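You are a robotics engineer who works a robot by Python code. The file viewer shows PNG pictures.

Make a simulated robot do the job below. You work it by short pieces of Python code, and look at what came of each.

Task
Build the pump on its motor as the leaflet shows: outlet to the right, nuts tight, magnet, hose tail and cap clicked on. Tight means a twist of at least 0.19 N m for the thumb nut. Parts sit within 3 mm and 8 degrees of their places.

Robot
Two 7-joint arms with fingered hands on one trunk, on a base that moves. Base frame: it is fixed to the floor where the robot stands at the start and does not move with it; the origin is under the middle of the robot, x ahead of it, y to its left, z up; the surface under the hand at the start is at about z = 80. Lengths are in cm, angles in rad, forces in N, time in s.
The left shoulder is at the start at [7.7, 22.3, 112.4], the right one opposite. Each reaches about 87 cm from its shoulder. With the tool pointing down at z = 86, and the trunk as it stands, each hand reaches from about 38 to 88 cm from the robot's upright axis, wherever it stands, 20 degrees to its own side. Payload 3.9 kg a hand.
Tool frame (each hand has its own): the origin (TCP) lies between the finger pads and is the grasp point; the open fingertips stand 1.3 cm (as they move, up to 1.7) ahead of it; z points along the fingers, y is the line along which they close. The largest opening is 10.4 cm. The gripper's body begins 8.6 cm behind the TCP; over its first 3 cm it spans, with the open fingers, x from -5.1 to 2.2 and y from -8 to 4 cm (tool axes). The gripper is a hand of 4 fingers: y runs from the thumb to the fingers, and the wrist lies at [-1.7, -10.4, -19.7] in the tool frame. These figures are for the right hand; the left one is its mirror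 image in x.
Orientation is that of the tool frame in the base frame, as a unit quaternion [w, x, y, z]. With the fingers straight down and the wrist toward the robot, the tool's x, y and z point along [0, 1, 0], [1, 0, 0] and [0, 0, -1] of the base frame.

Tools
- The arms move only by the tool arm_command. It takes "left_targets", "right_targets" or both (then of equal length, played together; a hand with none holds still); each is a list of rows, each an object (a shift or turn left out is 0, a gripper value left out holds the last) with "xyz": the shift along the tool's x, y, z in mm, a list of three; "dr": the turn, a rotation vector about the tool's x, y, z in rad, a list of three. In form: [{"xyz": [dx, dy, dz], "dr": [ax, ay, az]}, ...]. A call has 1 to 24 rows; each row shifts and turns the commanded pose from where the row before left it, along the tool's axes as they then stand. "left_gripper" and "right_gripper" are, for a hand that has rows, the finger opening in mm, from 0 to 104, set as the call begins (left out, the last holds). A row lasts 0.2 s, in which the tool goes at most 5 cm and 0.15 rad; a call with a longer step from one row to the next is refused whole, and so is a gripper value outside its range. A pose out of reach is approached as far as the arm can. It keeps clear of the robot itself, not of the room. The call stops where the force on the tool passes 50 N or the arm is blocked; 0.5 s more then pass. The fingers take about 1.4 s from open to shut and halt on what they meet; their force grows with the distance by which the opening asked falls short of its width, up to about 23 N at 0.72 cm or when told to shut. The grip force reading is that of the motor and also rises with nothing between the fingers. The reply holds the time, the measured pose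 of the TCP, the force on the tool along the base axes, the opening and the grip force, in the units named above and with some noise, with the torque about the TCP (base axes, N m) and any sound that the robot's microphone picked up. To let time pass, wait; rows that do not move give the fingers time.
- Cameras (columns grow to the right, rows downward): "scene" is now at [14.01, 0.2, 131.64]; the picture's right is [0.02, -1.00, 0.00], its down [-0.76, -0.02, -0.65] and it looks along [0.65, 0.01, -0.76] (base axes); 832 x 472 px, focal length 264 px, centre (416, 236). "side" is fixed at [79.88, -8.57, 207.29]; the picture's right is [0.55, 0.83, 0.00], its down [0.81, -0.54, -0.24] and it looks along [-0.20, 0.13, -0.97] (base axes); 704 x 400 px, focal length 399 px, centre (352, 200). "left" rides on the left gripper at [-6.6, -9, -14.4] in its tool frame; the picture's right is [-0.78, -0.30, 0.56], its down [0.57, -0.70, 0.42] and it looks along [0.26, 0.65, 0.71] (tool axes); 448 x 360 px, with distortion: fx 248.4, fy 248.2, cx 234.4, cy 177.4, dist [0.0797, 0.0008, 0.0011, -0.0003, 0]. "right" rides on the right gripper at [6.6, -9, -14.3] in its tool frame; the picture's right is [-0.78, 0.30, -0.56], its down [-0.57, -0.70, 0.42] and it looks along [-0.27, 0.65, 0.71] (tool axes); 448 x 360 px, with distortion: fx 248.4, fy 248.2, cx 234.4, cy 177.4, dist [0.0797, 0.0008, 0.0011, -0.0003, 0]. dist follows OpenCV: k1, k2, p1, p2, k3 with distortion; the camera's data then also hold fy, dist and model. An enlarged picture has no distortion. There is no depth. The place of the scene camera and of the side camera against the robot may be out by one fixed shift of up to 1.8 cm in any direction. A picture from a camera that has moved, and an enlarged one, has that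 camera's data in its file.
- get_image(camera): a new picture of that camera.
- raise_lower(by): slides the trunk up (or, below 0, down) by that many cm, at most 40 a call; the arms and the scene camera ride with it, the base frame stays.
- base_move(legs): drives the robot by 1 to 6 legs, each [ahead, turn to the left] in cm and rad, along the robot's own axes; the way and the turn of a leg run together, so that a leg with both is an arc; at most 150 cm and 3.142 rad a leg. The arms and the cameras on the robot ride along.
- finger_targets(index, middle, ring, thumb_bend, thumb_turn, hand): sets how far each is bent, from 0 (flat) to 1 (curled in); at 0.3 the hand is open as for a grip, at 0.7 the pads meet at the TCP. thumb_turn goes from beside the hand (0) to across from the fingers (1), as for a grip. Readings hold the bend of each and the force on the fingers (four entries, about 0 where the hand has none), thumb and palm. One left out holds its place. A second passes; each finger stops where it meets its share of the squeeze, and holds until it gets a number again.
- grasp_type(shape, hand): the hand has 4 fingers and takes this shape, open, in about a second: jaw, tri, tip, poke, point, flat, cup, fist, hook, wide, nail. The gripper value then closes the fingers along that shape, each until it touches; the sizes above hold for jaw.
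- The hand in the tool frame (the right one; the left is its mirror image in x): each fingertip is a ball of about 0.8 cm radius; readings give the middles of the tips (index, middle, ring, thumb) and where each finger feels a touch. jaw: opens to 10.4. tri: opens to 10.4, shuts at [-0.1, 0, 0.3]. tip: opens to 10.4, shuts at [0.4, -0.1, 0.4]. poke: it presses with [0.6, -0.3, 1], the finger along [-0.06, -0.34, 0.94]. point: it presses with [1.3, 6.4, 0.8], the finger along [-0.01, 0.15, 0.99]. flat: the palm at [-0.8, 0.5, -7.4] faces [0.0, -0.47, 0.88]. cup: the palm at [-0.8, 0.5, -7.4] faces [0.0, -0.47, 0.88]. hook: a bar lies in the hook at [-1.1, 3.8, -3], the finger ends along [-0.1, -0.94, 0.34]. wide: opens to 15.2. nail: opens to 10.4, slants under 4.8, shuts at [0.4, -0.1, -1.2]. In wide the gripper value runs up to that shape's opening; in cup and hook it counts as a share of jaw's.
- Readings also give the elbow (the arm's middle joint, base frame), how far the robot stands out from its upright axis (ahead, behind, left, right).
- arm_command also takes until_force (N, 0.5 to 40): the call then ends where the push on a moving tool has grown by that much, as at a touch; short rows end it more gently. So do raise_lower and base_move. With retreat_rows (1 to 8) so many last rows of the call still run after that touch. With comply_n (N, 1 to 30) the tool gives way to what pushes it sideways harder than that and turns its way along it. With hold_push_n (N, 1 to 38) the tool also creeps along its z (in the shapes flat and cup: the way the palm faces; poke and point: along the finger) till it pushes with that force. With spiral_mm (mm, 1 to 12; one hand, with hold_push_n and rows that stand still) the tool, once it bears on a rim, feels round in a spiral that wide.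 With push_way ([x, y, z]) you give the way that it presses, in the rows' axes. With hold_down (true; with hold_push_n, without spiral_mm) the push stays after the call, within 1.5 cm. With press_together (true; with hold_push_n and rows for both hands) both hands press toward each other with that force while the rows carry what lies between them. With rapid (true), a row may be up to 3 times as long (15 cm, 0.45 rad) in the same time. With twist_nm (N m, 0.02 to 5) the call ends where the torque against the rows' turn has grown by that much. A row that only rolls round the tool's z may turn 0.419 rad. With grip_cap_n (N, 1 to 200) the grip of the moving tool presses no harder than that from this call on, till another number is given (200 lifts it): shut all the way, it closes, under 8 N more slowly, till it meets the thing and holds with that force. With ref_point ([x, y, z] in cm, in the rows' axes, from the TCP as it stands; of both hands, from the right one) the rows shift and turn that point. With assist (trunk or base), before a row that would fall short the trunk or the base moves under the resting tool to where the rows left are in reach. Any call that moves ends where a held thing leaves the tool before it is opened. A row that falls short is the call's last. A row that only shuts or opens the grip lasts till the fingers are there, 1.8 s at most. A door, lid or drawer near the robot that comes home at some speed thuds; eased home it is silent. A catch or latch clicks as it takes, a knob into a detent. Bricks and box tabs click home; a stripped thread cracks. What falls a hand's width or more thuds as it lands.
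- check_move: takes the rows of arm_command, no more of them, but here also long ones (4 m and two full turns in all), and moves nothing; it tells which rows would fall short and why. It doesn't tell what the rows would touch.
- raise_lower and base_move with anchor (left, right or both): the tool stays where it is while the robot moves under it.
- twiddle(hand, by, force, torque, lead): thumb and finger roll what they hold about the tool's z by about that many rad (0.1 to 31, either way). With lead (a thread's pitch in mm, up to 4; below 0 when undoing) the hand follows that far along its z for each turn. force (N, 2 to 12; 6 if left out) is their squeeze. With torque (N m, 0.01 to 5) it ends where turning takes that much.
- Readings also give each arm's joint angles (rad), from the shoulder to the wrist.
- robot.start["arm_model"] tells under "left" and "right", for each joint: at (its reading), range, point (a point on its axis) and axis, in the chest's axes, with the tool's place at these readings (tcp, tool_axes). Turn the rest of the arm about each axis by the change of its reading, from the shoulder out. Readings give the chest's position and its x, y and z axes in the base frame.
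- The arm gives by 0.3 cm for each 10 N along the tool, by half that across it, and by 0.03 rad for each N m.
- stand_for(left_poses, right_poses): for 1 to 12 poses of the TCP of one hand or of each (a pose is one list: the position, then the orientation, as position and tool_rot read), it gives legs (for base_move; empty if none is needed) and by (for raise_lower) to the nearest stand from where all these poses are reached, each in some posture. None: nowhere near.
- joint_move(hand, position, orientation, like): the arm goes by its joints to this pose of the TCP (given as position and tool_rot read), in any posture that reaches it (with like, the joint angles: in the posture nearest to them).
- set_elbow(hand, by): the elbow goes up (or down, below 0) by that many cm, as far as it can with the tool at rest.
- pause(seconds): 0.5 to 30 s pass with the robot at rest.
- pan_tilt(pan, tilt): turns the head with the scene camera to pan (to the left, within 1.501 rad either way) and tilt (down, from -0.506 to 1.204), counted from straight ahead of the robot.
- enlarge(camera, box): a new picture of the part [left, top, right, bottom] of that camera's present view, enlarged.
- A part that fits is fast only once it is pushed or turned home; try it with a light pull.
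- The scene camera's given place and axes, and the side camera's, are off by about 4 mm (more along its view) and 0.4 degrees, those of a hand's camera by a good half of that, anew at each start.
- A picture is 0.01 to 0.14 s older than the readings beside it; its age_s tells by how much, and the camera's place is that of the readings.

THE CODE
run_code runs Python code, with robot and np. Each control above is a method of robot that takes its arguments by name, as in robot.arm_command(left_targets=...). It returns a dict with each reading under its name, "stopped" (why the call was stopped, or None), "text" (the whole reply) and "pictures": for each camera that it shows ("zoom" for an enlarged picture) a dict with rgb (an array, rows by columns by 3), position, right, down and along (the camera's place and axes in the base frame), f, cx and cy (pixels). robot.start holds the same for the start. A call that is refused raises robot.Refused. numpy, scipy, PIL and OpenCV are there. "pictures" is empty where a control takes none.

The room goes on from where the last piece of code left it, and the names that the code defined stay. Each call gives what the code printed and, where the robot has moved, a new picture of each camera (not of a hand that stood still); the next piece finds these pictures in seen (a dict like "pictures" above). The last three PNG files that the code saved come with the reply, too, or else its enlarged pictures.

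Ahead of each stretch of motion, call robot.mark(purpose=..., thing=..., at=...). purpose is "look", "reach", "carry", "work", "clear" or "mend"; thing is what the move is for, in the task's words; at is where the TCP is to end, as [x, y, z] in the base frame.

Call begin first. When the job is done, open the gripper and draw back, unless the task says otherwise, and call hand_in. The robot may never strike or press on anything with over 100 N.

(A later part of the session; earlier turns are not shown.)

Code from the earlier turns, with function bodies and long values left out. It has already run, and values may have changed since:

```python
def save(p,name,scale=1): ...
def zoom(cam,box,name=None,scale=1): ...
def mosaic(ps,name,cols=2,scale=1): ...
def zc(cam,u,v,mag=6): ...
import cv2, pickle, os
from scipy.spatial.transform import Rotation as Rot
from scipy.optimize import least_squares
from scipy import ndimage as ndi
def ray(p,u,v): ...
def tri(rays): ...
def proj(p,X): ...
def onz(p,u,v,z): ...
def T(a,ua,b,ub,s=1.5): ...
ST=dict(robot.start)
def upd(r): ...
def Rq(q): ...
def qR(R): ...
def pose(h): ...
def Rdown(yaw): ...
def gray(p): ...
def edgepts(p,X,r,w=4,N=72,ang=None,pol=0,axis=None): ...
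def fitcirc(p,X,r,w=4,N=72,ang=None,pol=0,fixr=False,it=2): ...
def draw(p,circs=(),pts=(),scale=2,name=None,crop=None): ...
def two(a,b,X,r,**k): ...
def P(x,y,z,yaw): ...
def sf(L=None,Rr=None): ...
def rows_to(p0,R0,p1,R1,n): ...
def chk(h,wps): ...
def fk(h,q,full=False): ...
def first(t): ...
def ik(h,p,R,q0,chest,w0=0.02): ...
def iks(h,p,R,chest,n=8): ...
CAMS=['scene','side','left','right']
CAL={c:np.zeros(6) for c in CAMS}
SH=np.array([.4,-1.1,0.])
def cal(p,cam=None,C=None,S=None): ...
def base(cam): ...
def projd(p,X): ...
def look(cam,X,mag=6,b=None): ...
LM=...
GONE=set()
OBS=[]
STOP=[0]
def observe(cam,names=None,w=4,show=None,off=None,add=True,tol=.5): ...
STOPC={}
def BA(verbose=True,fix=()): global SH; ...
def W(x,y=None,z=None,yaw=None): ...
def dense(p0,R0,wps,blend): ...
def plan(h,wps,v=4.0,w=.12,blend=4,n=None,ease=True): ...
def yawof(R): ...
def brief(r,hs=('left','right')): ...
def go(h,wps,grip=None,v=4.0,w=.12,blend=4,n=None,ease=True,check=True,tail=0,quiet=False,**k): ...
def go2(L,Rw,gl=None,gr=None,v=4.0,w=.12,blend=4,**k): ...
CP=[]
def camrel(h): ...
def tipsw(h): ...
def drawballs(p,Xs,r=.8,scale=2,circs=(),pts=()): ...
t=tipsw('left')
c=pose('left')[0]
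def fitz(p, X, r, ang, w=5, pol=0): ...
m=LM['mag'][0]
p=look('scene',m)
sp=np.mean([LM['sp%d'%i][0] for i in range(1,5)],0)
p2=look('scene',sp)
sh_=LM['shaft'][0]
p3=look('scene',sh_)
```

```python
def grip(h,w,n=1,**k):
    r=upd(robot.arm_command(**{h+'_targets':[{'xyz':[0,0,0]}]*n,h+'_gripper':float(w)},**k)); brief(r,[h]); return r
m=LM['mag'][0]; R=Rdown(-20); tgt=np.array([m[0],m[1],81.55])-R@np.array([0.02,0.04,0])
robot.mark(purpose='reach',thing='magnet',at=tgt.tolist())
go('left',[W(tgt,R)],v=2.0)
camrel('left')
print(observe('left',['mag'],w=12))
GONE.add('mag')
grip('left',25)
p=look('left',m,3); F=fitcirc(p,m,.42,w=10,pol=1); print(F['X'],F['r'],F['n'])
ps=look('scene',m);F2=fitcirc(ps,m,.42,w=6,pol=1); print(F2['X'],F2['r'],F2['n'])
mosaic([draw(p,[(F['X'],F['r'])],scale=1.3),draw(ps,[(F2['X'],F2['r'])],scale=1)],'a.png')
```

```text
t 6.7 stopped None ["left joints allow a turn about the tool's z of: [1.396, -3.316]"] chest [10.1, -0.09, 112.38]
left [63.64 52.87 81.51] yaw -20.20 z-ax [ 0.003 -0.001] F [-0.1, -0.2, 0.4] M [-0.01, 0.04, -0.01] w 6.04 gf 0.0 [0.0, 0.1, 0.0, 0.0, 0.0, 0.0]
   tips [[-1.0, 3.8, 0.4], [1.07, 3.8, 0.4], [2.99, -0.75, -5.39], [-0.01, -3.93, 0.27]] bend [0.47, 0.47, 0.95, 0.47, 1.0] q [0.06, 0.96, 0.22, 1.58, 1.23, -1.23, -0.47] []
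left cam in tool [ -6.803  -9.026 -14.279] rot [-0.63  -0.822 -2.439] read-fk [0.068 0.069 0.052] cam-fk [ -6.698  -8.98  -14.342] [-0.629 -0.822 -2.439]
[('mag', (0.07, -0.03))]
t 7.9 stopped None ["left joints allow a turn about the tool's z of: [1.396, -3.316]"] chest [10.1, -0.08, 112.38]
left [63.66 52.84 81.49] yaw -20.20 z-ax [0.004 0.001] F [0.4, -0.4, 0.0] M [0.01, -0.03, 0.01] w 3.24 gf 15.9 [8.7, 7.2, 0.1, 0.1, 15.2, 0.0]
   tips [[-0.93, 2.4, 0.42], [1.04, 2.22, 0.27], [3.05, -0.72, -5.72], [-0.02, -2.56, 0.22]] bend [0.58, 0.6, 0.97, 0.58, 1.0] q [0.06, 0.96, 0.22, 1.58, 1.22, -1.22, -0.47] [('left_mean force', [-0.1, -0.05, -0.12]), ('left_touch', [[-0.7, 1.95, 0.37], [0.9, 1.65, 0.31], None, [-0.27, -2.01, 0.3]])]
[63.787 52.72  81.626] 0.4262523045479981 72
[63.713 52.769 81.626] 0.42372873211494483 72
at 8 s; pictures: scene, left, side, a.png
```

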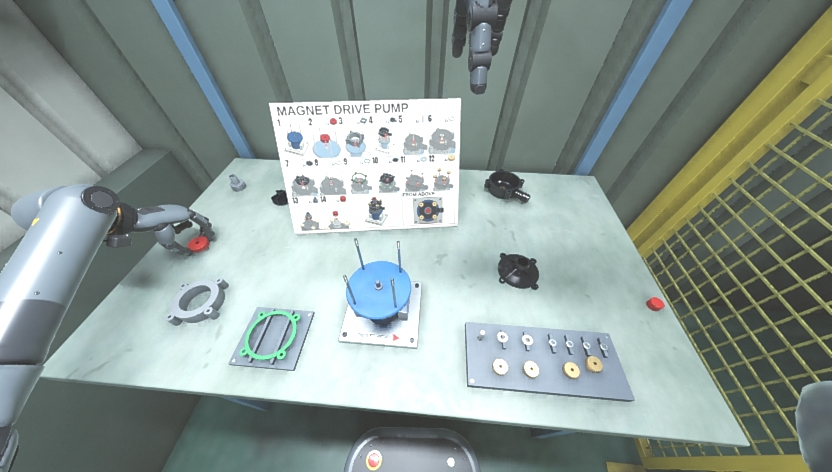

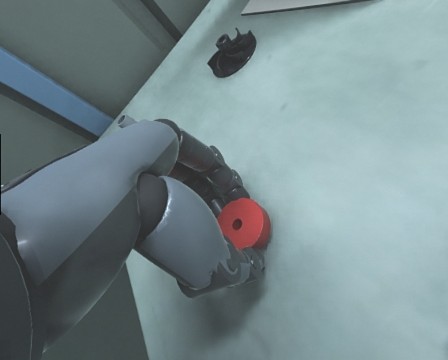

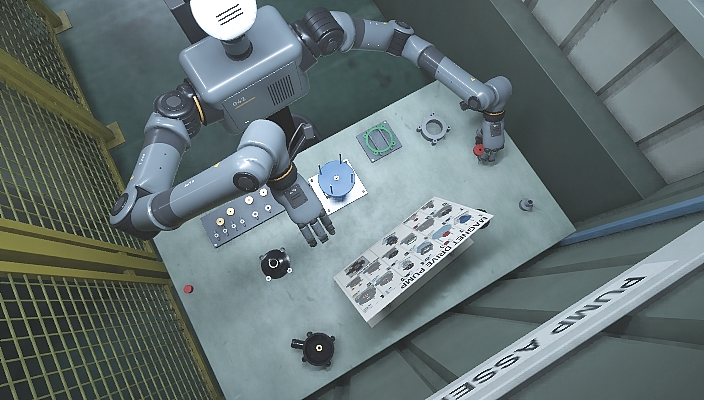

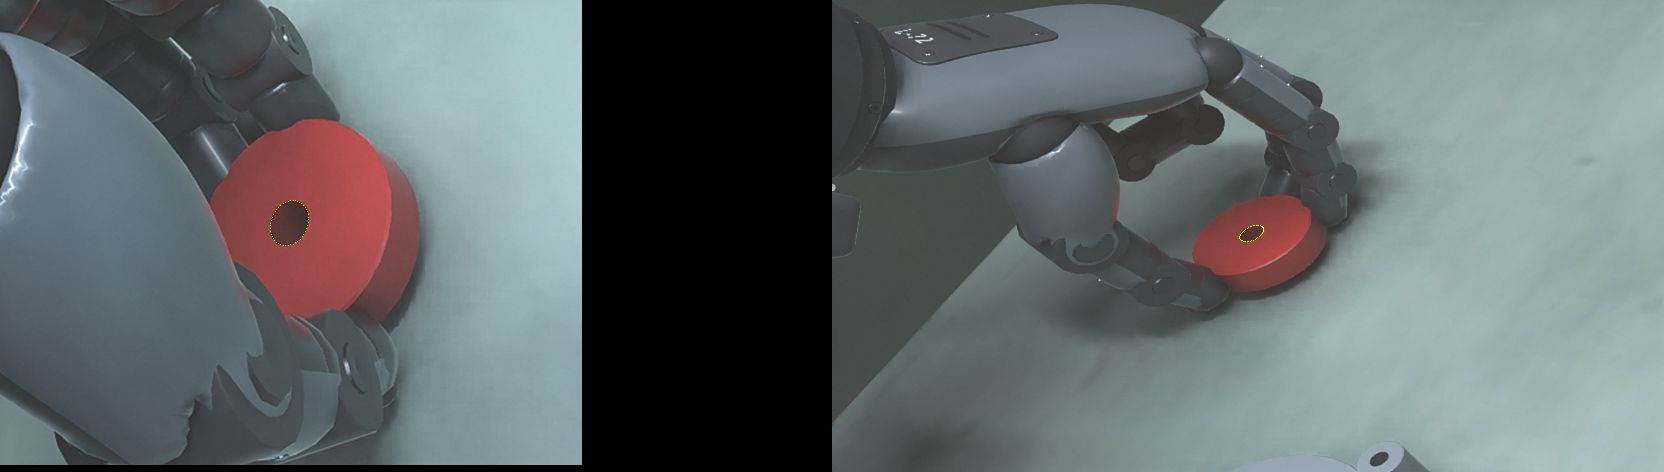

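```python
def inhand(h,X):
    p,R=pose(h); return R.T@(np.array(X)-p)
magT=inhand('left',[63.74,52.75,81.626]); print(magT)
sh_=LM['shaft'][0]; YM=np.degrees(np.arctan2(*(LM['FR'][0]-LM['NR'][0])[[1,0]])); print(YM, [LM[k][0] for k in('NL','NR','FL','FR')])
R=Rdown(YM-90); tgt=np.array([sh_[0],sh_[1],102.5])-R@magT
robot.mark(purpose='carry',thing='magnet',at=[sh_[0],sh_[1],92])
p,_=pose('left')
go('left',[W(p[0],p[1],92,-22),W(54,22,106,-70),W([tgt[0],tgt[1],106],R),W(tgt,R)],blend=[5,12,3])
r=upd(robot.finger_targets(ring=0.0,hand='left'));brief(r,['left'])
camrel('left')
```

```text
[-0.057  0.107 -0.136]
-3.5831726865789615 [array([44.71 ,  9.902, 98.69 ]), array([44.28 ,  2.986, 98.689]), array([51.624,  9.475, 98.693]), array([51.197,  2.552, 98.697])]
t 12.0 stopped None ["left joints allow a turn about the tool's z of: [2.094, -0.175]"] chest [10.04, 0.08, 112.19]
left [ 47.8    6.1  102.15] yaw -93.78 z-ax [-0.004  0.006] F [0.4, -1.0, -1.5] M [0.02, 0.01, -0.01] w 2.93 gf 15.3 [8.5, 7.1, 0.0, 0.0, 14.1, 0.0]
   tips [[-0.92, 2.29, 0.4], [1.16, 2.06, 0.37], [2.98, -0.54, -6.37], [-0.09, -2.57, 0.28]] bend [0.58, 0.6, 1.0, 0.6, 1.0] q [0.74, 0.93, -0.28, 2.42, 1.79, -1.57, -0.19] [('left_touch', [[-0.71, 1.83, 0.39], [0.92, 1.57, 0.44], None, [-0.11, -1.97, 0.24]])]
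t 13.3 stopped None [] chest [10.05, 0.09, 112.18]
left [ 47.82   6.13 102.14] yaw -93.78 z-ax [-0.004  0.006] F [0.2, 0.6, 0.0] M [0.0, -0.02, 0.02] w 3.5 gf 14.6 [8.4, 7.0, 0.0, 0.0, 14.0, 0.0]
   tips [[-0.92, 2.29, 0.4], [1.16, 2.1, 0.35], [3.01, -0.42, -4.51], [-0.09, -2.57, 0.28]] bend [0.58, 0.6, 0.89, 0.59, 1.0] q [0.74, 0.93, -0.28, 2.42, 1.79, -1.57, -0.19] [('left_mean force', [0.19, 0.15, -1.07]), ('left_touch', [[-0.67, 1.76, 0.41], [0.89, 1.66, 0.3], None, [-0.23, -2.03, 0.26]])]
left cam in tool [ -6.597  -8.893 -14.501] rot [-0.63  -0.821 -2.443] read-fk [-0.066 -0.044  0.019] cam-fk [ -6.608  -8.86  -14.534] [-0.626 -0.822 -2.442]
at 13 s; pictures: scene, left, side
```

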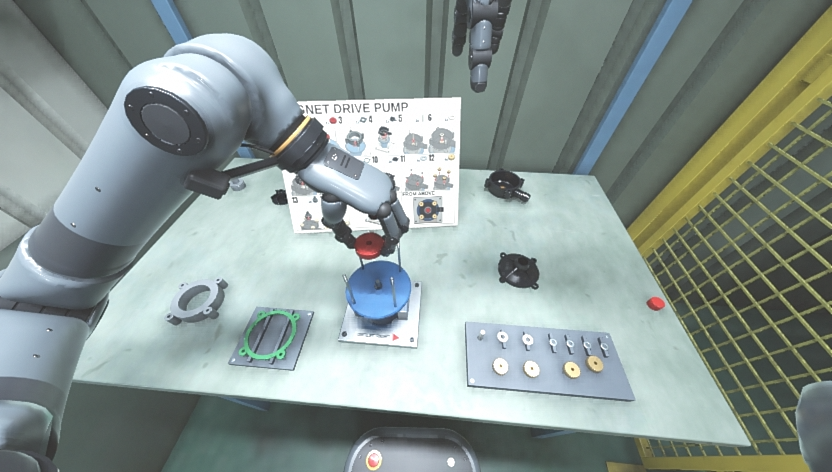

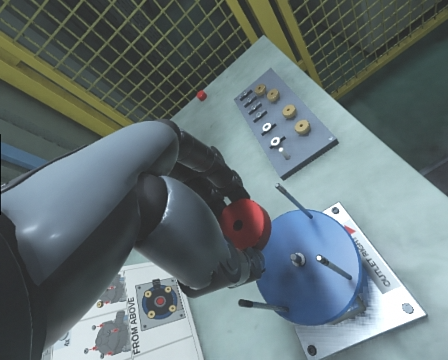

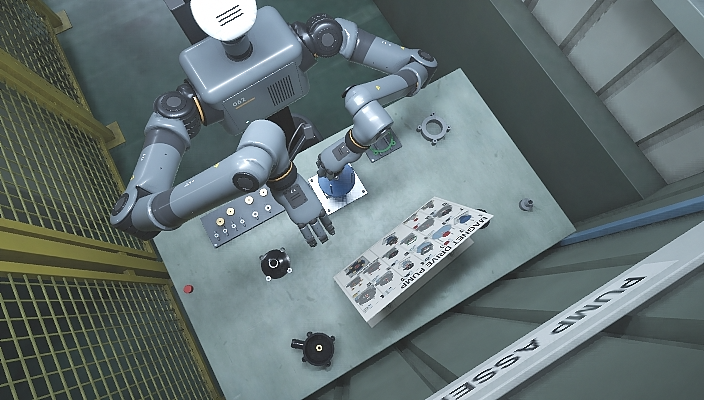

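```python
r=upd(robot.pause(seconds=0.5));brief(r,['left'])
print(observe('left',['shaft','NL','NR','FL','w1','w2','n1','n2','n3','n4','s1','s2','s3','s4'],show='a.png',w=12))
print(observe('scene',['shaft','gFL','gNR','w1','n1','n4','sp2','cov'],w=4))
camrel('left')
p,R=pose('left')
save(look('scene',p+[0,0,2],4),'b.png',1.3)
```

```text
t 13.8 stopped None [] chest [10.05, 0.09, 112.18]
left [ 47.82   6.13 102.14] yaw -93.78 z-ax [-0.004  0.006] F [0.8, -0.1, -0.6] M [0.0, 0.03, 0.0] w 3.5 gf 14.9 [8.4, 7.0, 0.0, 0.1, 14.0, 0.0]
   tips [[-0.92, 2.29, 0.4], [1.16, 2.1, 0.35], [2.92, 0.1, -3.54], [-0.09, -2.57, 0.28]] bend [0.58, 0.6, 0.83, 0.59, 1.0] q [0.74, 0.93, -0.28, 2.42, 1.79, -1.57, -0.19] [('left_mean force', [-0.03, 0.16, -0.86]), ('left_touch', [[-0.73, 1.85, 0.41], [0.86, 1.69, 0.28], None, [-0.22, -2.08, 0.36]])]
[]
[('shaft', (0.01, 0.0)), ('gFL', (0.01, -0.0)), ('gNR', (0.01, -0.0)), ('w1', (0.01, 0.01)), ('n1', (0.01, 0.01)), ('n4', (0.01, 0.01)), ('sp2', (0.01, -0.01)), ('cov', (0.0, 0.01))]
left cam in tool [ -6.607  -8.893 -14.5  ] rot [-0.63  -0.821 -2.443] read-fk [-0.066 -0.044  0.019] cam-fk [ -6.618  -8.86  -14.534] [-0.627 -0.822 -2.442]
at 14 s; pictures: scene, side, a.png, b.png
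```

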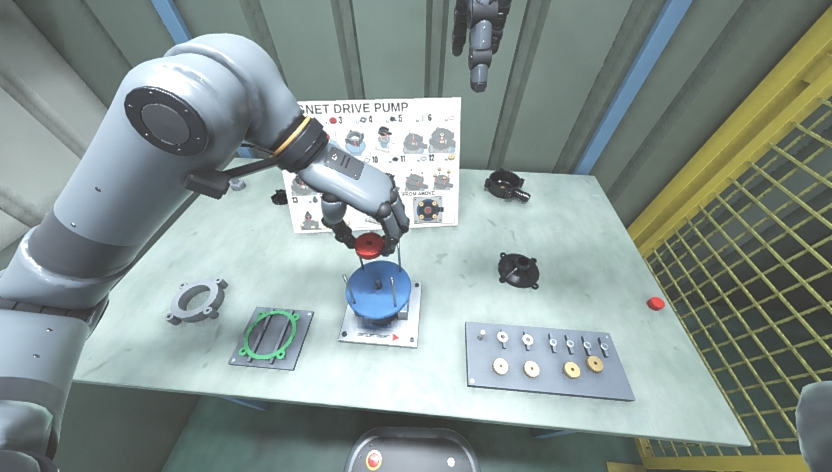

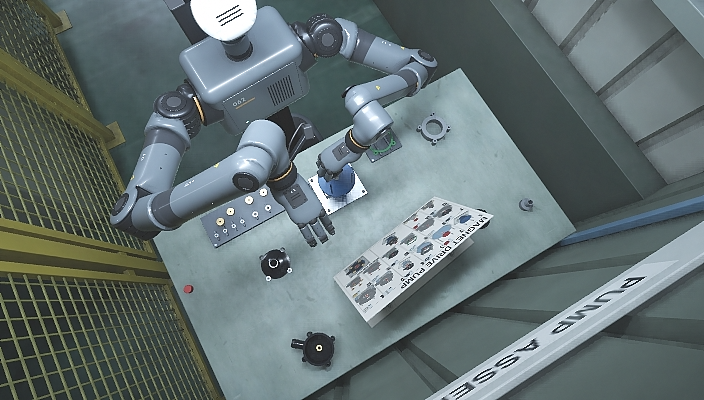

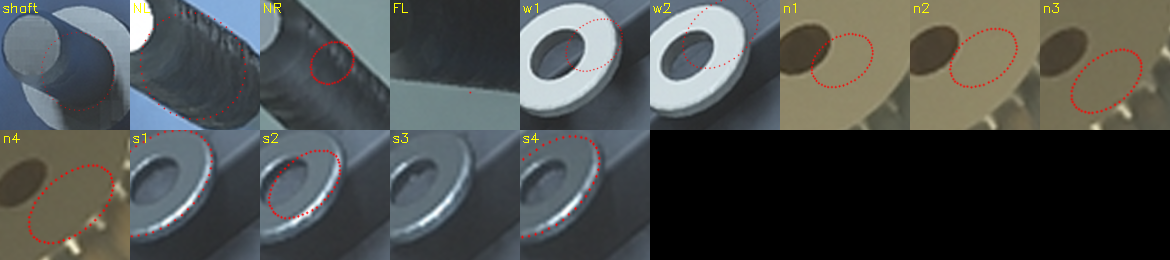

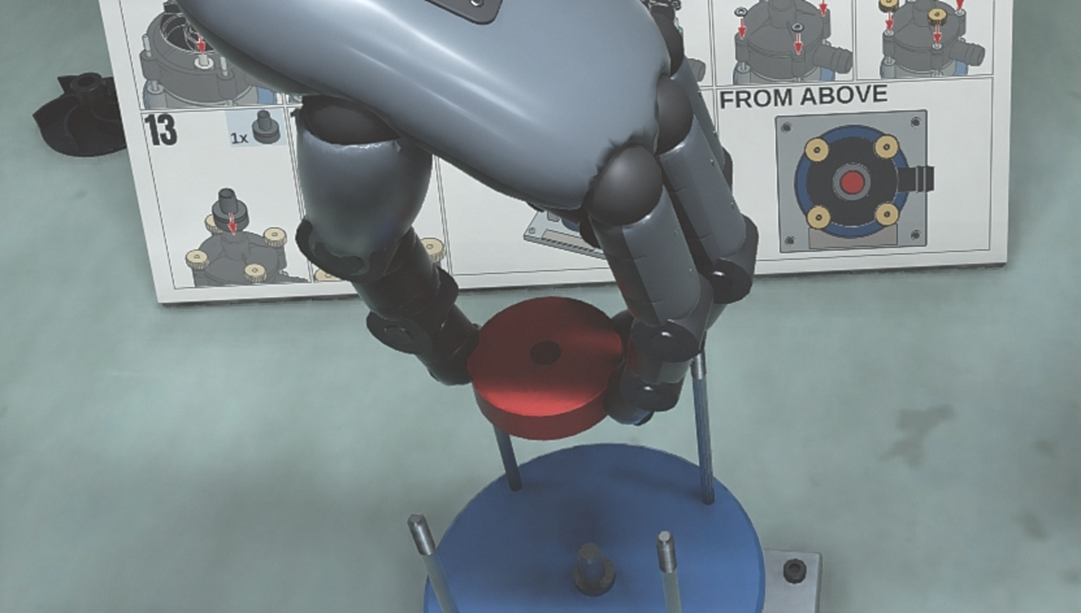

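```python
r=upd(robot.pause(seconds=6.5));brief(r,['left'])
def coarse(p,X,r,pol,S=30,ang=None):
    im=ndi.gaussian_filter(p['rgb'].astype(float),(1,1,0)); im=np.log(im+12); gy,gx=np.gradient(im,axis=(0,1))
    th=np.linspace(0,2*np.pi,40,endpoint=False) if ang is None else np.radians(np.linspace(*ang,40))
    uv=proj(p,np.array(X)+r*np.c_[np.cos(th),np.sin(th),0*th]);uv2=proj(p,np.array(X)+r*np.c_[np.cos(th+1e-3),np.sin(th+1e-3),0*th]);c=proj(p,X)[0]
    t=uv2-uv; n=np.c_[t[:,1],-t[:,0]]; n/=np.linalg.norm(n,axis=1)[:,None]; n*=np.sign(((uv-c)*n).sum(1))[:,None]
    H,Wd=im.shape[:2]; o=np.arange(-S,S+1); sc=np.zeros((len(o),len(o)))
    for a,b in zip(uv,n):
        I=np.clip(int(a[1])+o,0,H-1);J=np.clip(int(a[0])+o,0,Wd-1)
        g=gx[np.ix_(I,J)]*b[0]+gy[np.ix_(I,J)]*b[1]; tg=gx[np.ix_(I,J)]*b[1]-gy[np.ix_(I,J)]*b[0]
        m=np.linalg.norm(g,axis=2) if pol==0 else np.maximum(pol*g.sum(2)/1.73,0)
        sc+=np.sqrt(np.maximum(m-np.linalg.norm(tg,axis=2),0))
    i,j=np.unravel_index(sc.argmax(),sc.shape)
    return onz(p,c[0]+o[j],c[1]+o[i],X[2])
def observe(cam,names=None,w=3,show=None,S=None,add=True,tol=.6):
    b=base(cam); H,W_=b['rgb'].shape[:2]; pics=[];tiles=[];got=[]
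    STOP[0]+=1; S=(4 if cam in('scene','side') else 32) if S is None else S
    for n in (names or LM):
        if n in GONE: continue
        X,r,pol=LM[n]; uv,z=projd(b,X); u,v=uv[0]
        if z[0]<3 or not(6<u<W_-6 and 6<v<H-6): continue
        p=None
        for q in pics:
            a=proj(q,X)[0]; m=r*q['f']/z[0]+S+8
            if m<a[0]<q['rgb'].shape[1]-m and m<a[1]<q['rgb'].shape[0]-m: p=q;break
        if p is None: p=look(cam,X,6,b); pics.append(p)
        rp=r*p['f']/z[0]; X1=coarse(p,X,r,pol,S)
        F=fitcirc(p,X1,r,w=w,pol=pol,it=3,N=48)
        ok=F is not None and F['n']>=36 and F['rms']<.3 and abs(F['r']-r)*p['f']/z[0]<max(tol,.1*rp)
        c=proj(p,X1)[0]; m=max(14,rp*2.2)
        im=draw(p,[(F['X'],F['r'],(0,255,0) if ok else (255,0,0))] if F else [],scale=4)
        t=cv2.getRectSubPix(im,(int(8*m),int(8*m)),(float(c[0]*4),float(c[1]*4))); t=cv2.resize(t,(100,100),interpolation=cv2.INTER_AREA); cv2.putText(t,n,(2,12),0,.45,(255,255,0),1); tiles.append(t)
        if ok:
            got.append((n,tuple(np.round((F['X']-LM[n][0])[:2],2).tolist())))
            LAST.append(dict(n=n,cam=cam,p={k:v for k,v in p.items() if k!='rgb'},uv=F['uv'],stop=STOP[0]))
            if add: OBS.append(LAST[-1])
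    if show and tiles: mosaic(tiles,show,min(9,len(tiles)))
    return got
LAST=[]
print(observe('left',['shaft','NL','NR','FL','w1','w2','n1','n2','n3','n4','s1','s2','s3','s4'],show='a.png'))
camrel('left')
```

```text
t 20.3 stopped None [] chest [10.05, 0.09, 112.18]
left [ 47.82   6.13 102.14] yaw -93.78 z-ax [-0.004  0.006] F [0.4, 0.1, -0.9] M [-0.03, 0.0, 0.01] w 3.5 gf 14.6 [8.4, 7.0, 0.0, 0.0, 13.9, 0.0]
   tips [[-0.92, 2.29, 0.4], [1.16, 2.1, 0.35], [2.92, 0.1, -3.54], [-0.09, -2.57, 0.28]] bend [0.58, 0.6, 0.83, 0.59, 1.0] q [0.74, 0.93, -0.28, 2.42, 1.79, -1.57, -0.19] [('left_mean force', [-0.01, -0.04, -0.92]), ('left_touch', [[-0.63, 1.8, 0.39], [0.87, 1.55, 0.3], None, [-0.15, -2.02, 0.28]])]
[('shaft', (0.21, -0.37)), ('NL', (0.18, -0.35)), ('NR', (0.19, -0.43)), ('w1', (0.21, -0.5)), ('w2', (0.22, -0.53)), ('n1', (0.18, -0.5)), ('n2', (0.19, -0.53)), ('n3', (0.21, -0.57)), ('n4', (0.22, -0.6)), ('s1', (0.23, -0.56)), ('s2', (0.23, -0.58)), ('s3', (0.23, -0.59)), ('s4', (0.24, -0.62))]
left cam in tool [ -6.607  -8.893 -14.5  ] rot [-0.63  -0.821 -2.443] read-fk [-0.066 -0.044  0.019] cam-fk [ -6.618  -8.86  -14.534] [-0.627 -0.822 -2.442]
at 20 s; pictures: scene, side, a.png
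```

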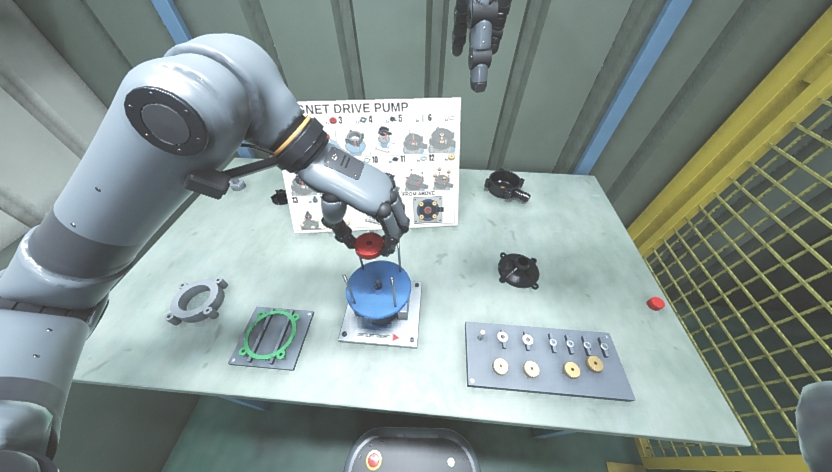

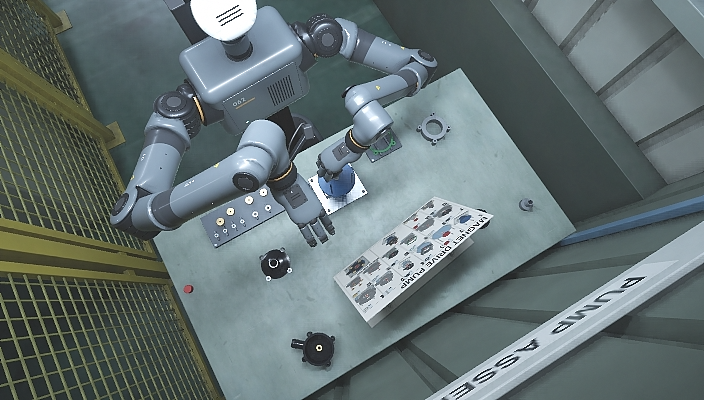

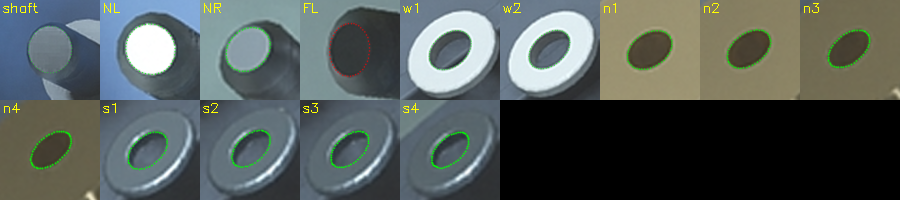

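```python
r=upd(robot.finger_targets(ring=0.0,hand='left'));brief(r,['left'])
import inspect
SSIG=[.05,.05,.05,.0008,.0008,.0008]
def BA(verbose=True):
    global SH
    names=[n for n in LM if sum(o['n']==n for o in OBS)>=2]; ob=[o for o in OBS if o['n'] in names]
    stops=sorted({o['stop'] for o in ob if o['cam']!='side'}); scam={o['stop']:o['cam'] for o in ob}
    ni={n:i for i,n in enumerate(names)}; si={s:i for i,s in enumerate(stops)}
    x0=np.r_[np.concatenate([CAL[c] for c in CAMS]),SH,np.concatenate([LM[n][0] for n in names]),np.concatenate([STOPC.get(s,np.zeros(6)) for s in stops])]
    Rn=np.array([Rot.from_matrix(np.c_[o['p']['nom']['right'],o['p']['nom']['down'],o['p']['nom']['along']]).as_matrix() for o in ob]); Pn=np.array([o['p']['nom']['position'] for o in ob])
    ci=np.array([CAMS.index(o['cam']) for o in ob]); li=np.array([ni[o['n']] for o in ob]); sj=np.array([si.get(o['stop'],len(stops)) for o in ob])
    F=np.array([o['p']['f'] for o in ob]); UV=np.array([o['uv']-np.array([o['p']['cx'],o['p']['cy']]) for o in ob])
    sig=np.array([o.get('sig',.15 if o['cam'] in('scene','side') else .3) for o in ob])
    pri=np.array([[.4,.4,.55,.007,.007,.007]]*2+[[.25,.25,.3,.004,.004,.004]]*2)
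    sp=np.array([[.01,.01,.01,.0002,.0002,.0002] if scam[s]=='scene' else SSIG for s in stops])
    nl=3*len(names)
    def res(x):
        C=x[:24].reshape(4,6);S=x[24:27];X=x[27:27+nl].reshape(-1,3);D=np.r_[x[27+nl:].reshape(-1,6),np.zeros((1,6))]
        c=C[ci]+D[sj]
        R=Rn@Rot.from_rotvec(c[:,3:]).as_matrix(); Pp=Pn+np.einsum('nij,nj->ni',Rn,c[:,:3])+(ci<2)[:,None]*S
        Y=np.einsum('nji,nj->ni',R,X[li]-Pp)
        return (F[:,None]*Y[:,:2]/Y[:,2:]-UV)/sig[:,None],C,S,D
    for rob in (False,True):
        def f(x):
            e,C,S,D=res(x)
            if rob: n=np.linalg.norm(e,axis=1,keepdims=True); e=e/np.sqrt(np.sqrt(1+(n/2)**2))
            return np.r_[e.ravel(),(C/pri).ravel(),S/1.0,(D[:-1]/sp).ravel()]
        s=least_squares(f,x0,x_scale='jac',max_nfev=15); x0=x=s.x
    cov=np.linalg.pinv(s.jac.T@s.jac); sd=np.sqrt(np.diag(cov))
    for i,c in enumerate(CAMS): CAL[c]=x[6*i:6*i+6]
    SH=x[24:27]
    for n in names: LM[n][0]=x[27+3*ni[n]:30+3*ni[n]].copy()
    e,C,S,D=res(x); e=e*sig[:,None]
    for st in stops: STOPC[st]=D[si[st]]
    if verbose:
        for i,c in enumerate(CAMS): print(c,CAL[c][:3],np.degrees(CAL[c][3:]),'rms px',np.sqrt((e[ci==i]**2).mean()).round(2),(ci==i).sum())
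        print('SH',SH,'shaft',LM['shaft'][0],sd[27+3*ni['shaft']:30+3*ni['shaft']])
        print('worst',[(ob[i]['n'],ob[i]['cam'],ob[i]['stop'],np.linalg.norm(e[i]).round(1).item()) for i in np.argsort(-np.linalg.norm(e,axis=1))[:5]])
        print('stops',{s:(STOPC[s][:3].round(2).tolist(),(STOPC[s][3:]*1000).round(1).tolist()) for s in stops[-5:] if scam[s]!='scene'})
BA()
```

```text
t 21.5 stopped None [] chest [10.05, 0.09, 112.18]
left [ 47.82   6.13 102.14] yaw -93.78 z-ax [-0.004  0.006] F [-0.8, -0.2, -1.4] M [-0.01, -0.01, -0.01] w 3.5 gf 15.1 [8.5, 7.0, 0.0, 0.0, 14.1, 0.1]
   tips [[-0.92, 2.29, 0.4], [1.16, 2.1, 0.35], [3.08, 1.71, -1.84], [-0.09, -2.57, 0.28]] bend [0.58, 0.6, 0.72, 0.6, 1.0] q [0.74, 0.93, -0.28, 2.42, 1.79, -1.57, -0.19] [('left_mean force', [0.27, -0.06, -0.96]), ('left_touch', [[-0.74, 1.75, 0.43], [0.93, 1.69, 0.28], None, [-0.21, -1.98, 0.38]])]
scene [ 0.089 -0.015  0.062] [ 0.037  0.15  -0.119] rms px 0.03 54
side [-0.052  0.073  0.083] [-0.073 -0.04  -0.161] rms px 0.03 26
left [ 0.008 -0.015 -0.253] [ 0.051 -0.087 -0.075] rms px 0.07 26
right [0.143 0.251 0.158] [ 0.13   0.152 -0.264] rms px 0.05 3
SH [ 0.402 -1.027 -0.381] shaft [47.88   6.029 91.702] [0.059 0.057 0.201]
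worst [('sp2', 'left', 7, 0.2), ('sp3', 'left', 4, 0.2), ('gFL', 'left', 4, 0.2), ('NR', 'left', 12, 0.2), ('mag', 'left', 7, 0.1)]
stops {7: ([0.01, 0.01, -0.03], [-0.5, 0.2, -0.2]), 8: ([-0.0, -0.05, 0.02], [0.3, -0.0, -0.1]), 9: ([0.01, -0.01, 0.0], [0.0, 0.0, -0.0]), 12: ([0.05, 0.04, 0.03], [0.6, 0.5, 0.5])}
at 21 s; pictures: scene, side
```

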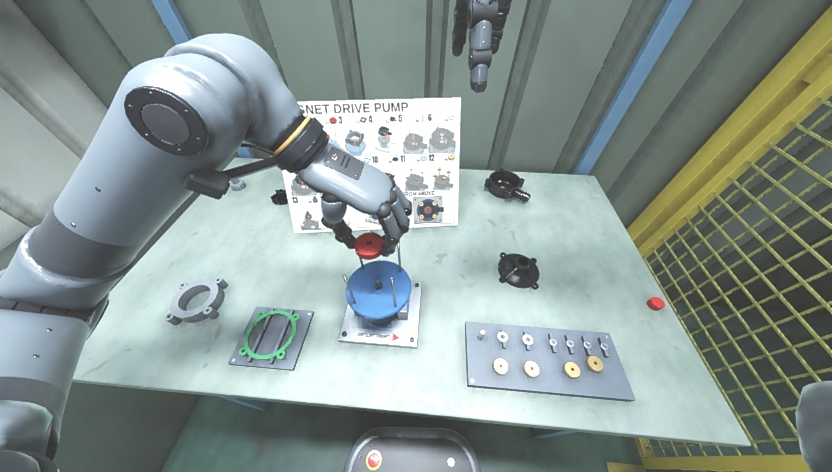

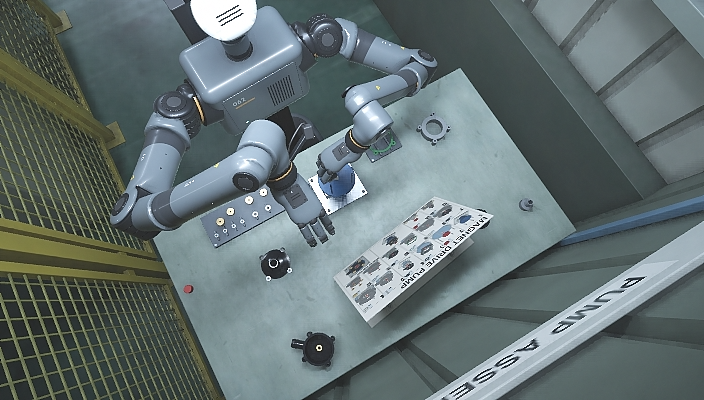

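```python
for i in range(8):
    r=upd(robot.finger_targets(ring=0.0,hand='left')); print(r['clock'],ST['left_bend'],ST['left_fingertips'][2],ST['left_finger forces'])
    if ST['left_bend'][2]<0.06: break
def pnp(cam,names,show=None,prior=1.0,**k):
    # this stop's own correction of a hand camera from the mapped landmarks
    LAST.clear(); got=observe(cam,names,show=show,**k); ob=list(LAST)
    def f(d):
        e=[(proj(cal(o['p'],cam,CAL[cam]+d),LM[o['n']][0])[0]-o['uv'])/.3 for o in ob]
        return np.r_[np.ravel(e),d/np.array(SSIG)/prior]
    s=least_squares(f,np.zeros(6),loss='soft_l1',f_scale=2)
    print('pnp',len(ob),[o['n'] for o in ob],'d',s.x[:3].round(3),(s.x[3:]*1e3).round(1),'res px',(np.abs(s.fun[:-6]).max()*.3).round(2) if ob else None)
    CUR[cam]=s.x; return s.x
CUR={c:np.zeros(6) for c in CAMS}
def lk(cam,X,mag=6): return cal(look(cam,X,mag),cam,CAL[cam]+CUR[cam])
def meas(X,r,cams,pol=0,S=20,mag=6,ang={},name=None,w=3,quiet=False):
    X=np.array(X,float);rays=[];ims=[];Fs=[]
    for c in cams:
        p=lk(c,X,mag if np.isscalar(mag) else mag[c]); a=ang.get(c)
        X1=coarse(p,X,r,pol,S,a) if S else X
        F=fitcirc(p,X1,r,w=w,pol=pol,it=3,ang=a,fixr=a is not None); Fs.append(F)
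        rays.append(ray(p,*F['uv'])); rp=r*p['f']/np.linalg.norm(X-p['position']); m=max(30,rp*1.8); cc=F['uv']
        sc=min(4,max(1,160/m)); im=draw(p,[(F['X'],F['r'],(0,255,0))],scale=sc)
        ims.append(cv2.resize(cv2.getRectSubPix(im,(int(2*m*sc),int(2*m*sc)),(float(cc[0]*sc),float(cc[1]*sc))),(320,320)))
        if not quiet: print('  ',c,F['X'],'r %.3f rms %.2f n %d'%(F['r'],F['rms'],F['n']))
    if name: mosaic(ims,name,len(ims))
    if len(cams)==1: return Fs[0]['X']
    Y,e=tri(rays)
    if not quiet: print('  ->',Y,'gap',np.round(e,3))
    return Y
pnp('left',['shaft','NL','NR','w1','w2','n1','n4','s4'],add=False)
p,R=pose('left'); Xm=meas(p+R@magT,.42,['left','scene'],pol=1,name='a.png',S=30)
print(Xm-LM['shaft'][0],inhand('left',Xm))
```

```text
22.8 [0.58, 0.6, 0.42, 0.58, 1.0] [3.36, 4.67, -0.69] [8.5, 7.1, 0.0, 0.0, 14.3, 0.0]
23.9 [0.58, 0.6, 0.21, 0.56, 1.0] [3.58, 7.32, -1.17] [8.4, 6.8, 0.1, 0.0, 13.7, 0.1]
24.8 [0.58, 0.6, 0.13, 0.56, 1.0] [3.74, 8.28, -1.5] [8.3, 6.7, 0.0, 0.1, 13.7, 0.0]
25.7 [0.58, 0.6, 0.05, 0.56, 1.0] [3.83, 9.21, -1.9] [8.2, 6.8, 0.0, 0.0, 13.7, 0.1]
pnp 8 ['shaft', 'NL', 'NR', 'w1', 'w2', 'n1', 'n4', 's4'] d [0.042 0.04  0.025] [0.5 0.7 0.3] res px 0.11
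   left [ 47.734   5.96  102.275] r 0.427 rms 0.23 n 72
   scene [ 47.775   6.056 102.275] r 0.426 rms 0.14 n 72
  -> [ 47.69    6.03  102.381] gap [0.001 0.001]
[-0.189  0.001 10.679] [-0.124  0.107 -0.241]
at 26 s; pictures: scene, side, a.png
```

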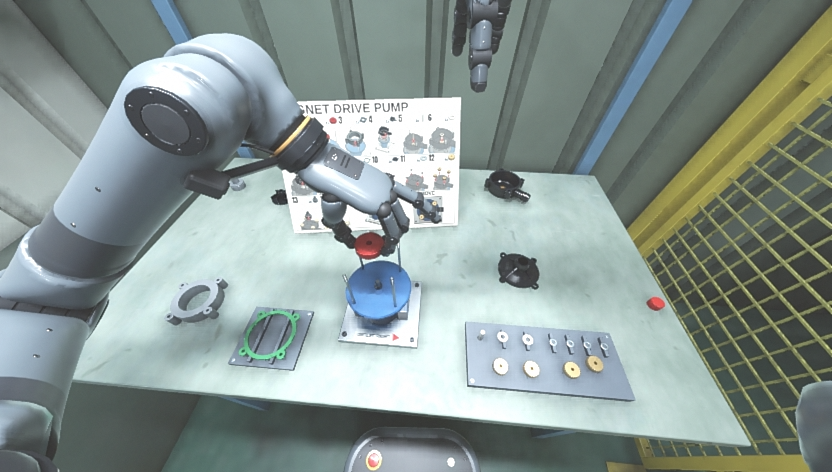

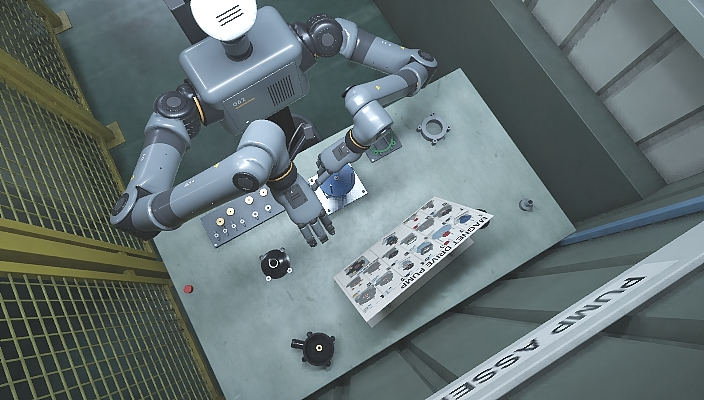

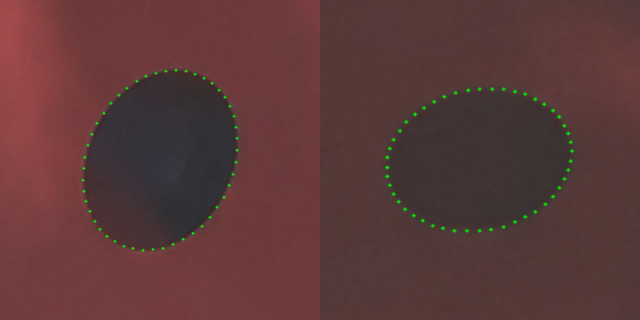

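```python
def circ3(X,tilt,r,th):
    Rr=Rot.from_rotvec([tilt[0],tilt[1],0]).as_matrix()
    return np.array(X)+(r*np.c_[np.cos(th),np.sin(th),0*th])@Rr.T
def edges3(p,pts,pts2,w):
    im=p.get('_sm')
    if im is None: im=p['_sm']=ndi.gaussian_filter(p['rgb'].astype(float),(0.7,0.7,0))
    uv=proj(p,pts);t=proj(p,pts2)-uv;n=np.c_[t[:,1],-t[:,0]];n/=np.linalg.norm(n,axis=1)[:,None]
    s=np.arange(-w,w+.01,.25);H,Wd=im.shape[:2]
    Pp=uv[:,None]+s[None,:,None]*n[:,None]
    ok=(Pp.min((1,2))>1)&(Pp[...,0].max(1)<Wd-2)&(Pp[...,1].max(1)<H-2)
    v=np.stack([ndi.map_coordinates(im[...,k],[Pp[...,1]-.5,Pp[...,0]-.5],order=1) for k in range(3)],-1)
    m=np.linalg.norm(ndi.gaussian_filter1d(v,2,axis=1,order=1)*4,axis=2);k=m.argmax(1);ok&=(k>=2)&(k<=len(s)-3);k=np.clip(k,1,len(s)-2);i=np.arange(len(k))
    d=(m[i,k-1]-m[i,k+1])/(2*(m[i,k-1]-2*m[i,k]+m[i,k+1])-1e-9)
    return uv+(s[k]+.25*d)[:,None]*n,n,ok&(m[i,k]>1.2)
def fitpart(pics,circles,X,yaw=0.,tilt=(0,0),ws=(8,4,2.5),name=None,N=60,pri=None,scale=1):
    # circles: (cx,cy,cz,r[,a0,a1]) in the part's frame; pose = X, yaw (deg), tilt (rotvec x,y)
    x=np.r_[X,tilt[0],tilt[1],np.radians(yaw)];xs=x.copy()
    pri=np.array([1,1,1,.2,.2,.3] if pri is None else pri)
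    L=[];L2=[]
    for c in circles:
        a=c[4:6] if len(c)>4 else (0,360); th=np.radians(np.linspace(a[0],a[1],max(8,int(N*(a[1]-a[0])/360*min(2,max(.5,c[3]**.5)))),endpoint=False))
        L.append(circ3(c[:3],(0,0),c[3],th));L2.append(circ3(c[:3],(0,0),c[3],th+1e-3))
    L=np.vstack(L);L2=np.vstack(L2)
    def wd(x,L): return x[:3]+L@(Rot.from_rotvec([x[3],x[4],0])*Rot.from_rotvec([0,0,x[5]])).as_matrix().T
    for w in ws:
        E=[edges3(p,wd(x,L),wd(x,L2),w) for p in pics]
        def f(x):
            A=wd(x,L);return np.r_[np.concatenate([(((proj(p,A)-e)*n).sum(1))[ok] for p,(e,n,ok) in zip(pics,E)]),(x-xs)/pri*.5]
        s=least_squares(f,x,loss='cauchy',f_scale=max(.4,w/6),x_scale=[1,1,1,.2,.2,.2]);x=s.x
    res=abs(s.fun[:-6]); cov=np.linalg.pinv(s.jac.T@s.jac)
    print('fit X',x[:3],'tilt deg',np.degrees(x[3:5]).round(2),'yaw %.2f'%np.degrees(x[5]),'inl %d/%d'%((res<.8).sum(),len(res)),'sd',(np.sqrt(np.diag(cov))*np.r_[1,1,1,57,57,57]).round(2))
    if name:
        ims=[]
        for p in pics:
            im=cv2.resize(p['rgb'],None,fx=scale,fy=scale,interpolation=cv2.INTER_CUBIC).copy(); uv=proj(p,wd(x,L))*scale
            for u,v in uv:
                if 0<=u<im.shape[1]-1 and 0<=v<im.shape[0]-1: im[int(v),int(u)]=(0,255,0)
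            a=np.maximum(uv.min(0)-50,0).astype(int);b=(uv.max(0)+50).astype(int);ims.append(im[a[1]:b[1],a[0]:b[0]])
        mosaic(ims,name,min(len(ims),3))
    return x
def shift(h,d,**k):
    p,R=pose(h); return go(h,[W(p+np.array(d,float),R)],**k)
sh_=LM['shaft'][0]
robot.mark(purpose='carry',thing='magnet',at=[sh_[0],sh_[1],92])
shift('left',[sh_[0]-Xm[0],sh_[1]-Xm[1],94.1-Xm[2]],v=2.0,until_force=6)
pnp('left',['shaft','NL','NR','w1','w2','n1','n4','s4'])
Xm=meas([sh_[0],sh_[1],94.1],.42,['left','scene'],pol=1,S=30)
xm=fitpart([lk('left',Xm,3.5),lk('scene',Xm)],[(0,0,0,.425),(0,0,0,2.07)],Xm,name='a.png',scale=1.5)
print(Xm-sh_)
p,R=pose('left');pp=lk('scene',p+[0,-2,4],4);draw(pp,pts=[LM['FR'][0],LM['FR'][0]+[0,0,2.1]],scale=1.3,name='b.png')
```

```text
t 29.4 stopped None ["left joints allow a turn about the tool's z of: [3.142, -0.175]"] chest [10.05, 0.09, 112.18]
left [48.31  6.16 93.87] yaw -93.78 z-ax [-0.006  0.006] F [-0.6, -0.2, -0.5] M [0.03, -0.02, -0.03] w 3.5 gf 14.0 [8.4, 6.7, 0.0, 0.1, 13.7, 0.0]
   tips [[-0.92, 2.29, 0.4], [1.16, 2.1, 0.35], [3.8, 9.35, -2.01], [-0.07, -2.56, 0.25]] bend [0.58, 0.6, 0.04, 0.56, 1.0] q [0.56, 0.94, -0.42, 2.44, 1.59, -1.45, -0.32] [('left_touch', [[-0.69, 1.78, 0.44], [0.88, 1.72, 0.34], None, [-0.04, -2.05, 0.35]])]
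pnp 6 ['NL', 'NR', 'w1', 'w2', 'n1', 'n4'] d [-0.086  0.09  -0.069] [1.4 0.7 0. ] res px 0.09
   left [48.115  6.077 94.1  ] r 0.421 rms 0.18 n 61
   scene [48.131  6.051 94.1  ] r 0.407 rms 0.27 n 64
  -> [48.135  6.056 94.076] gap [0.01 0.01]
fit X [48.099  6.078 94.096] tilt deg [ 1.87 -0.92] yaw -5.62 inl 151/229 sd [ 0.01  0.01  0.01  0.48  0.36 42.6 ]
[0.255 0.027 2.374]
at 29 s; pictures: scene, left, side, a.png, b.png
```

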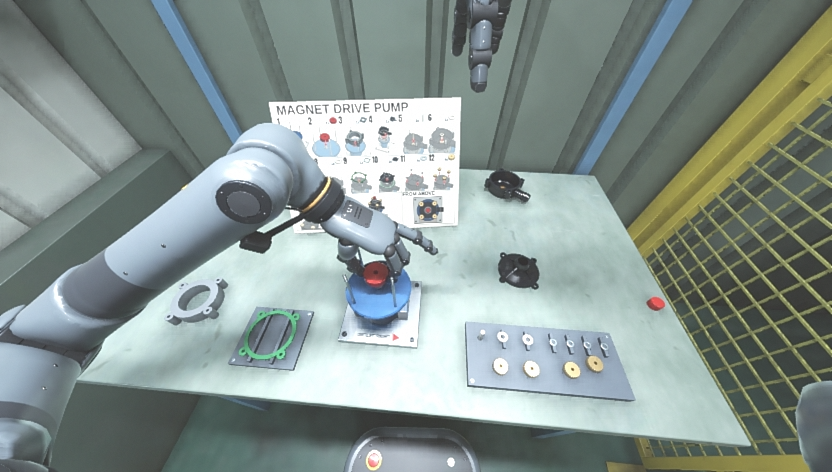

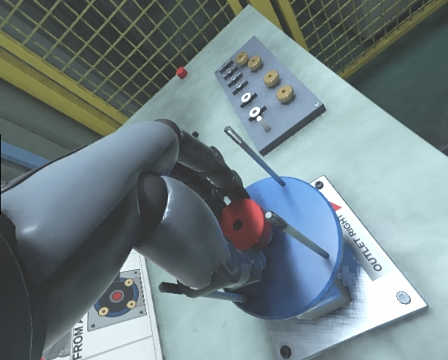

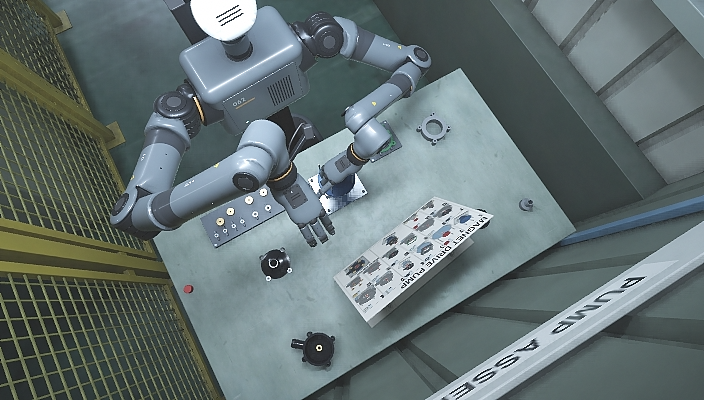

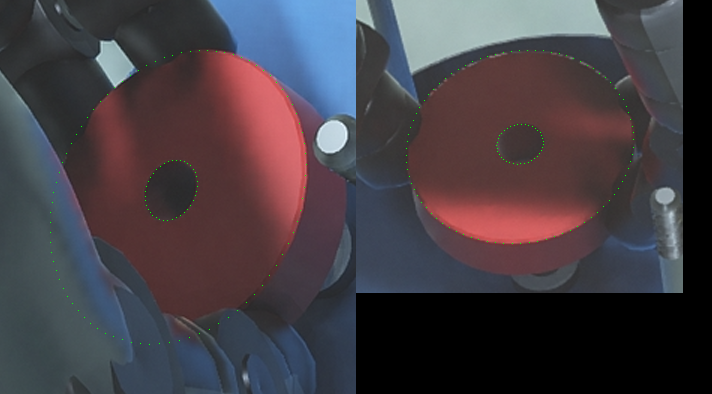

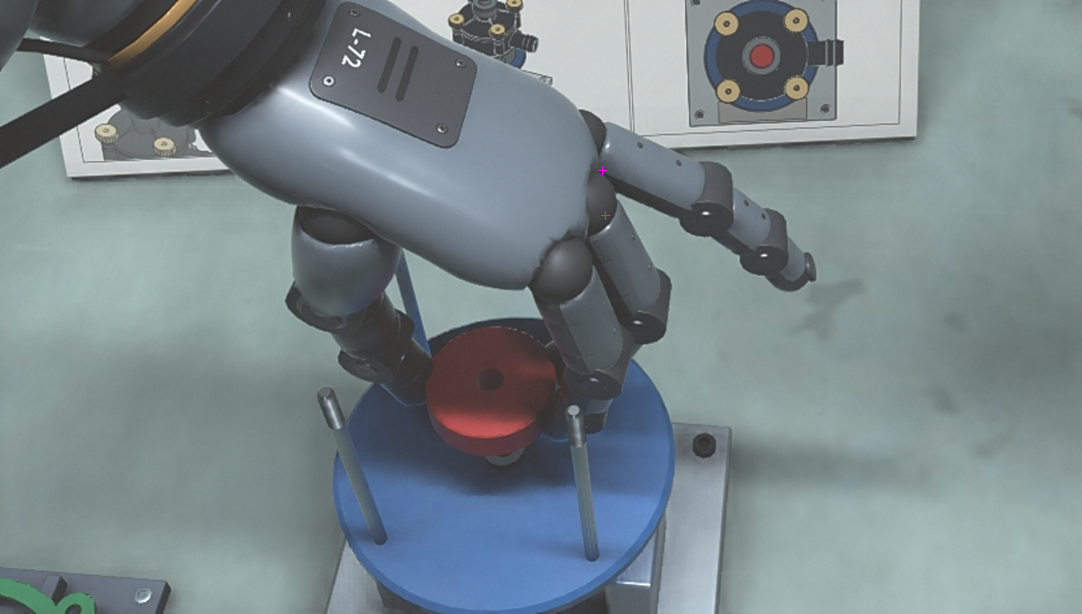

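```python
bot=np.array([48.11,6.07,94.09])+Rot.from_rotvec(np.radians([1.5,-.7,0])).apply([0,0,-1.8]);print(bot)
shift('left',[sh_[0]-bot[0],sh_[1]-bot[1],-.35],v=1.0)
pnp('left',['NL','NR','w1','w2','n1','n4','s4'],add=False)
Xm=meas([sh_[0],sh_[1],93.75],.42,['left','scene'],pol=1,S=30)
xm=fitpart([lk('left',Xm,3.5),lk('scene',Xm)],[(0,0,0,.425),(0,0,0,2.07)],Xm,tilt=xm[3:5])
print(xm[:3]+Rot.from_rotvec([xm[3],xm[4],0]).apply([0,0,-1.8])-sh_)
```

```text
[48.132  6.117 92.291]
t 30.0 stopped None ["left joints allow a turn about the tool's z of: [3.142, -0.175]"] chest [10.04, 0.1, 112.18]
left [48.14  6.13 93.61] yaw -93.78 z-ax [-0.004  0.006] F [-1.2, 0.1, -0.7] M [0.0, 0.02, 0.03] w 3.5 gf 15.0 [8.4, 6.9, 0.0, 0.0, 13.8, 0.0]
   tips [[-0.92, 2.29, 0.4], [1.16, 2.1, 0.35], [3.8, 9.35, -2.01], [-0.07, -2.56, 0.25]] bend [0.58, 0.6, 0.04, 0.56, 1.0] q [0.55, 0.95, -0.43, 2.45, 1.58, -1.44, -0.32] [('left_touch', [[-0.74, 1.79, 0.36], [0.91, 1.68, 0.3], None, [-0.02, -1.94, 0.34]])]
pnp 7 ['NL', 'NR', 'w1', 'w2', 'n1', 'n4', 's4'] d [-0.085 -0.037 -0.09 ] [0.2 0.3 0.1] res px 0.31
   left [47.948  5.994 93.75 ] r 0.423 rms 0.20 n 58
   scene [47.963  6.01  93.75 ] r 0.416 rms 0.31 n 66
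  -> [47.944  6.006 93.772] gap [0.004 0.004]
fit X [47.912  6.013 93.776] tilt deg [ 1.8  -0.99] yaw -0.17 inl 144/232 sd [ 0.01  0.01  0.01  0.4   0.36 34.2 ]
[0.063 0.04  0.275]
at 30 s; pictures: scene, side, 231_zoom.png, 233_zoom.png, 235_zoom.png
```

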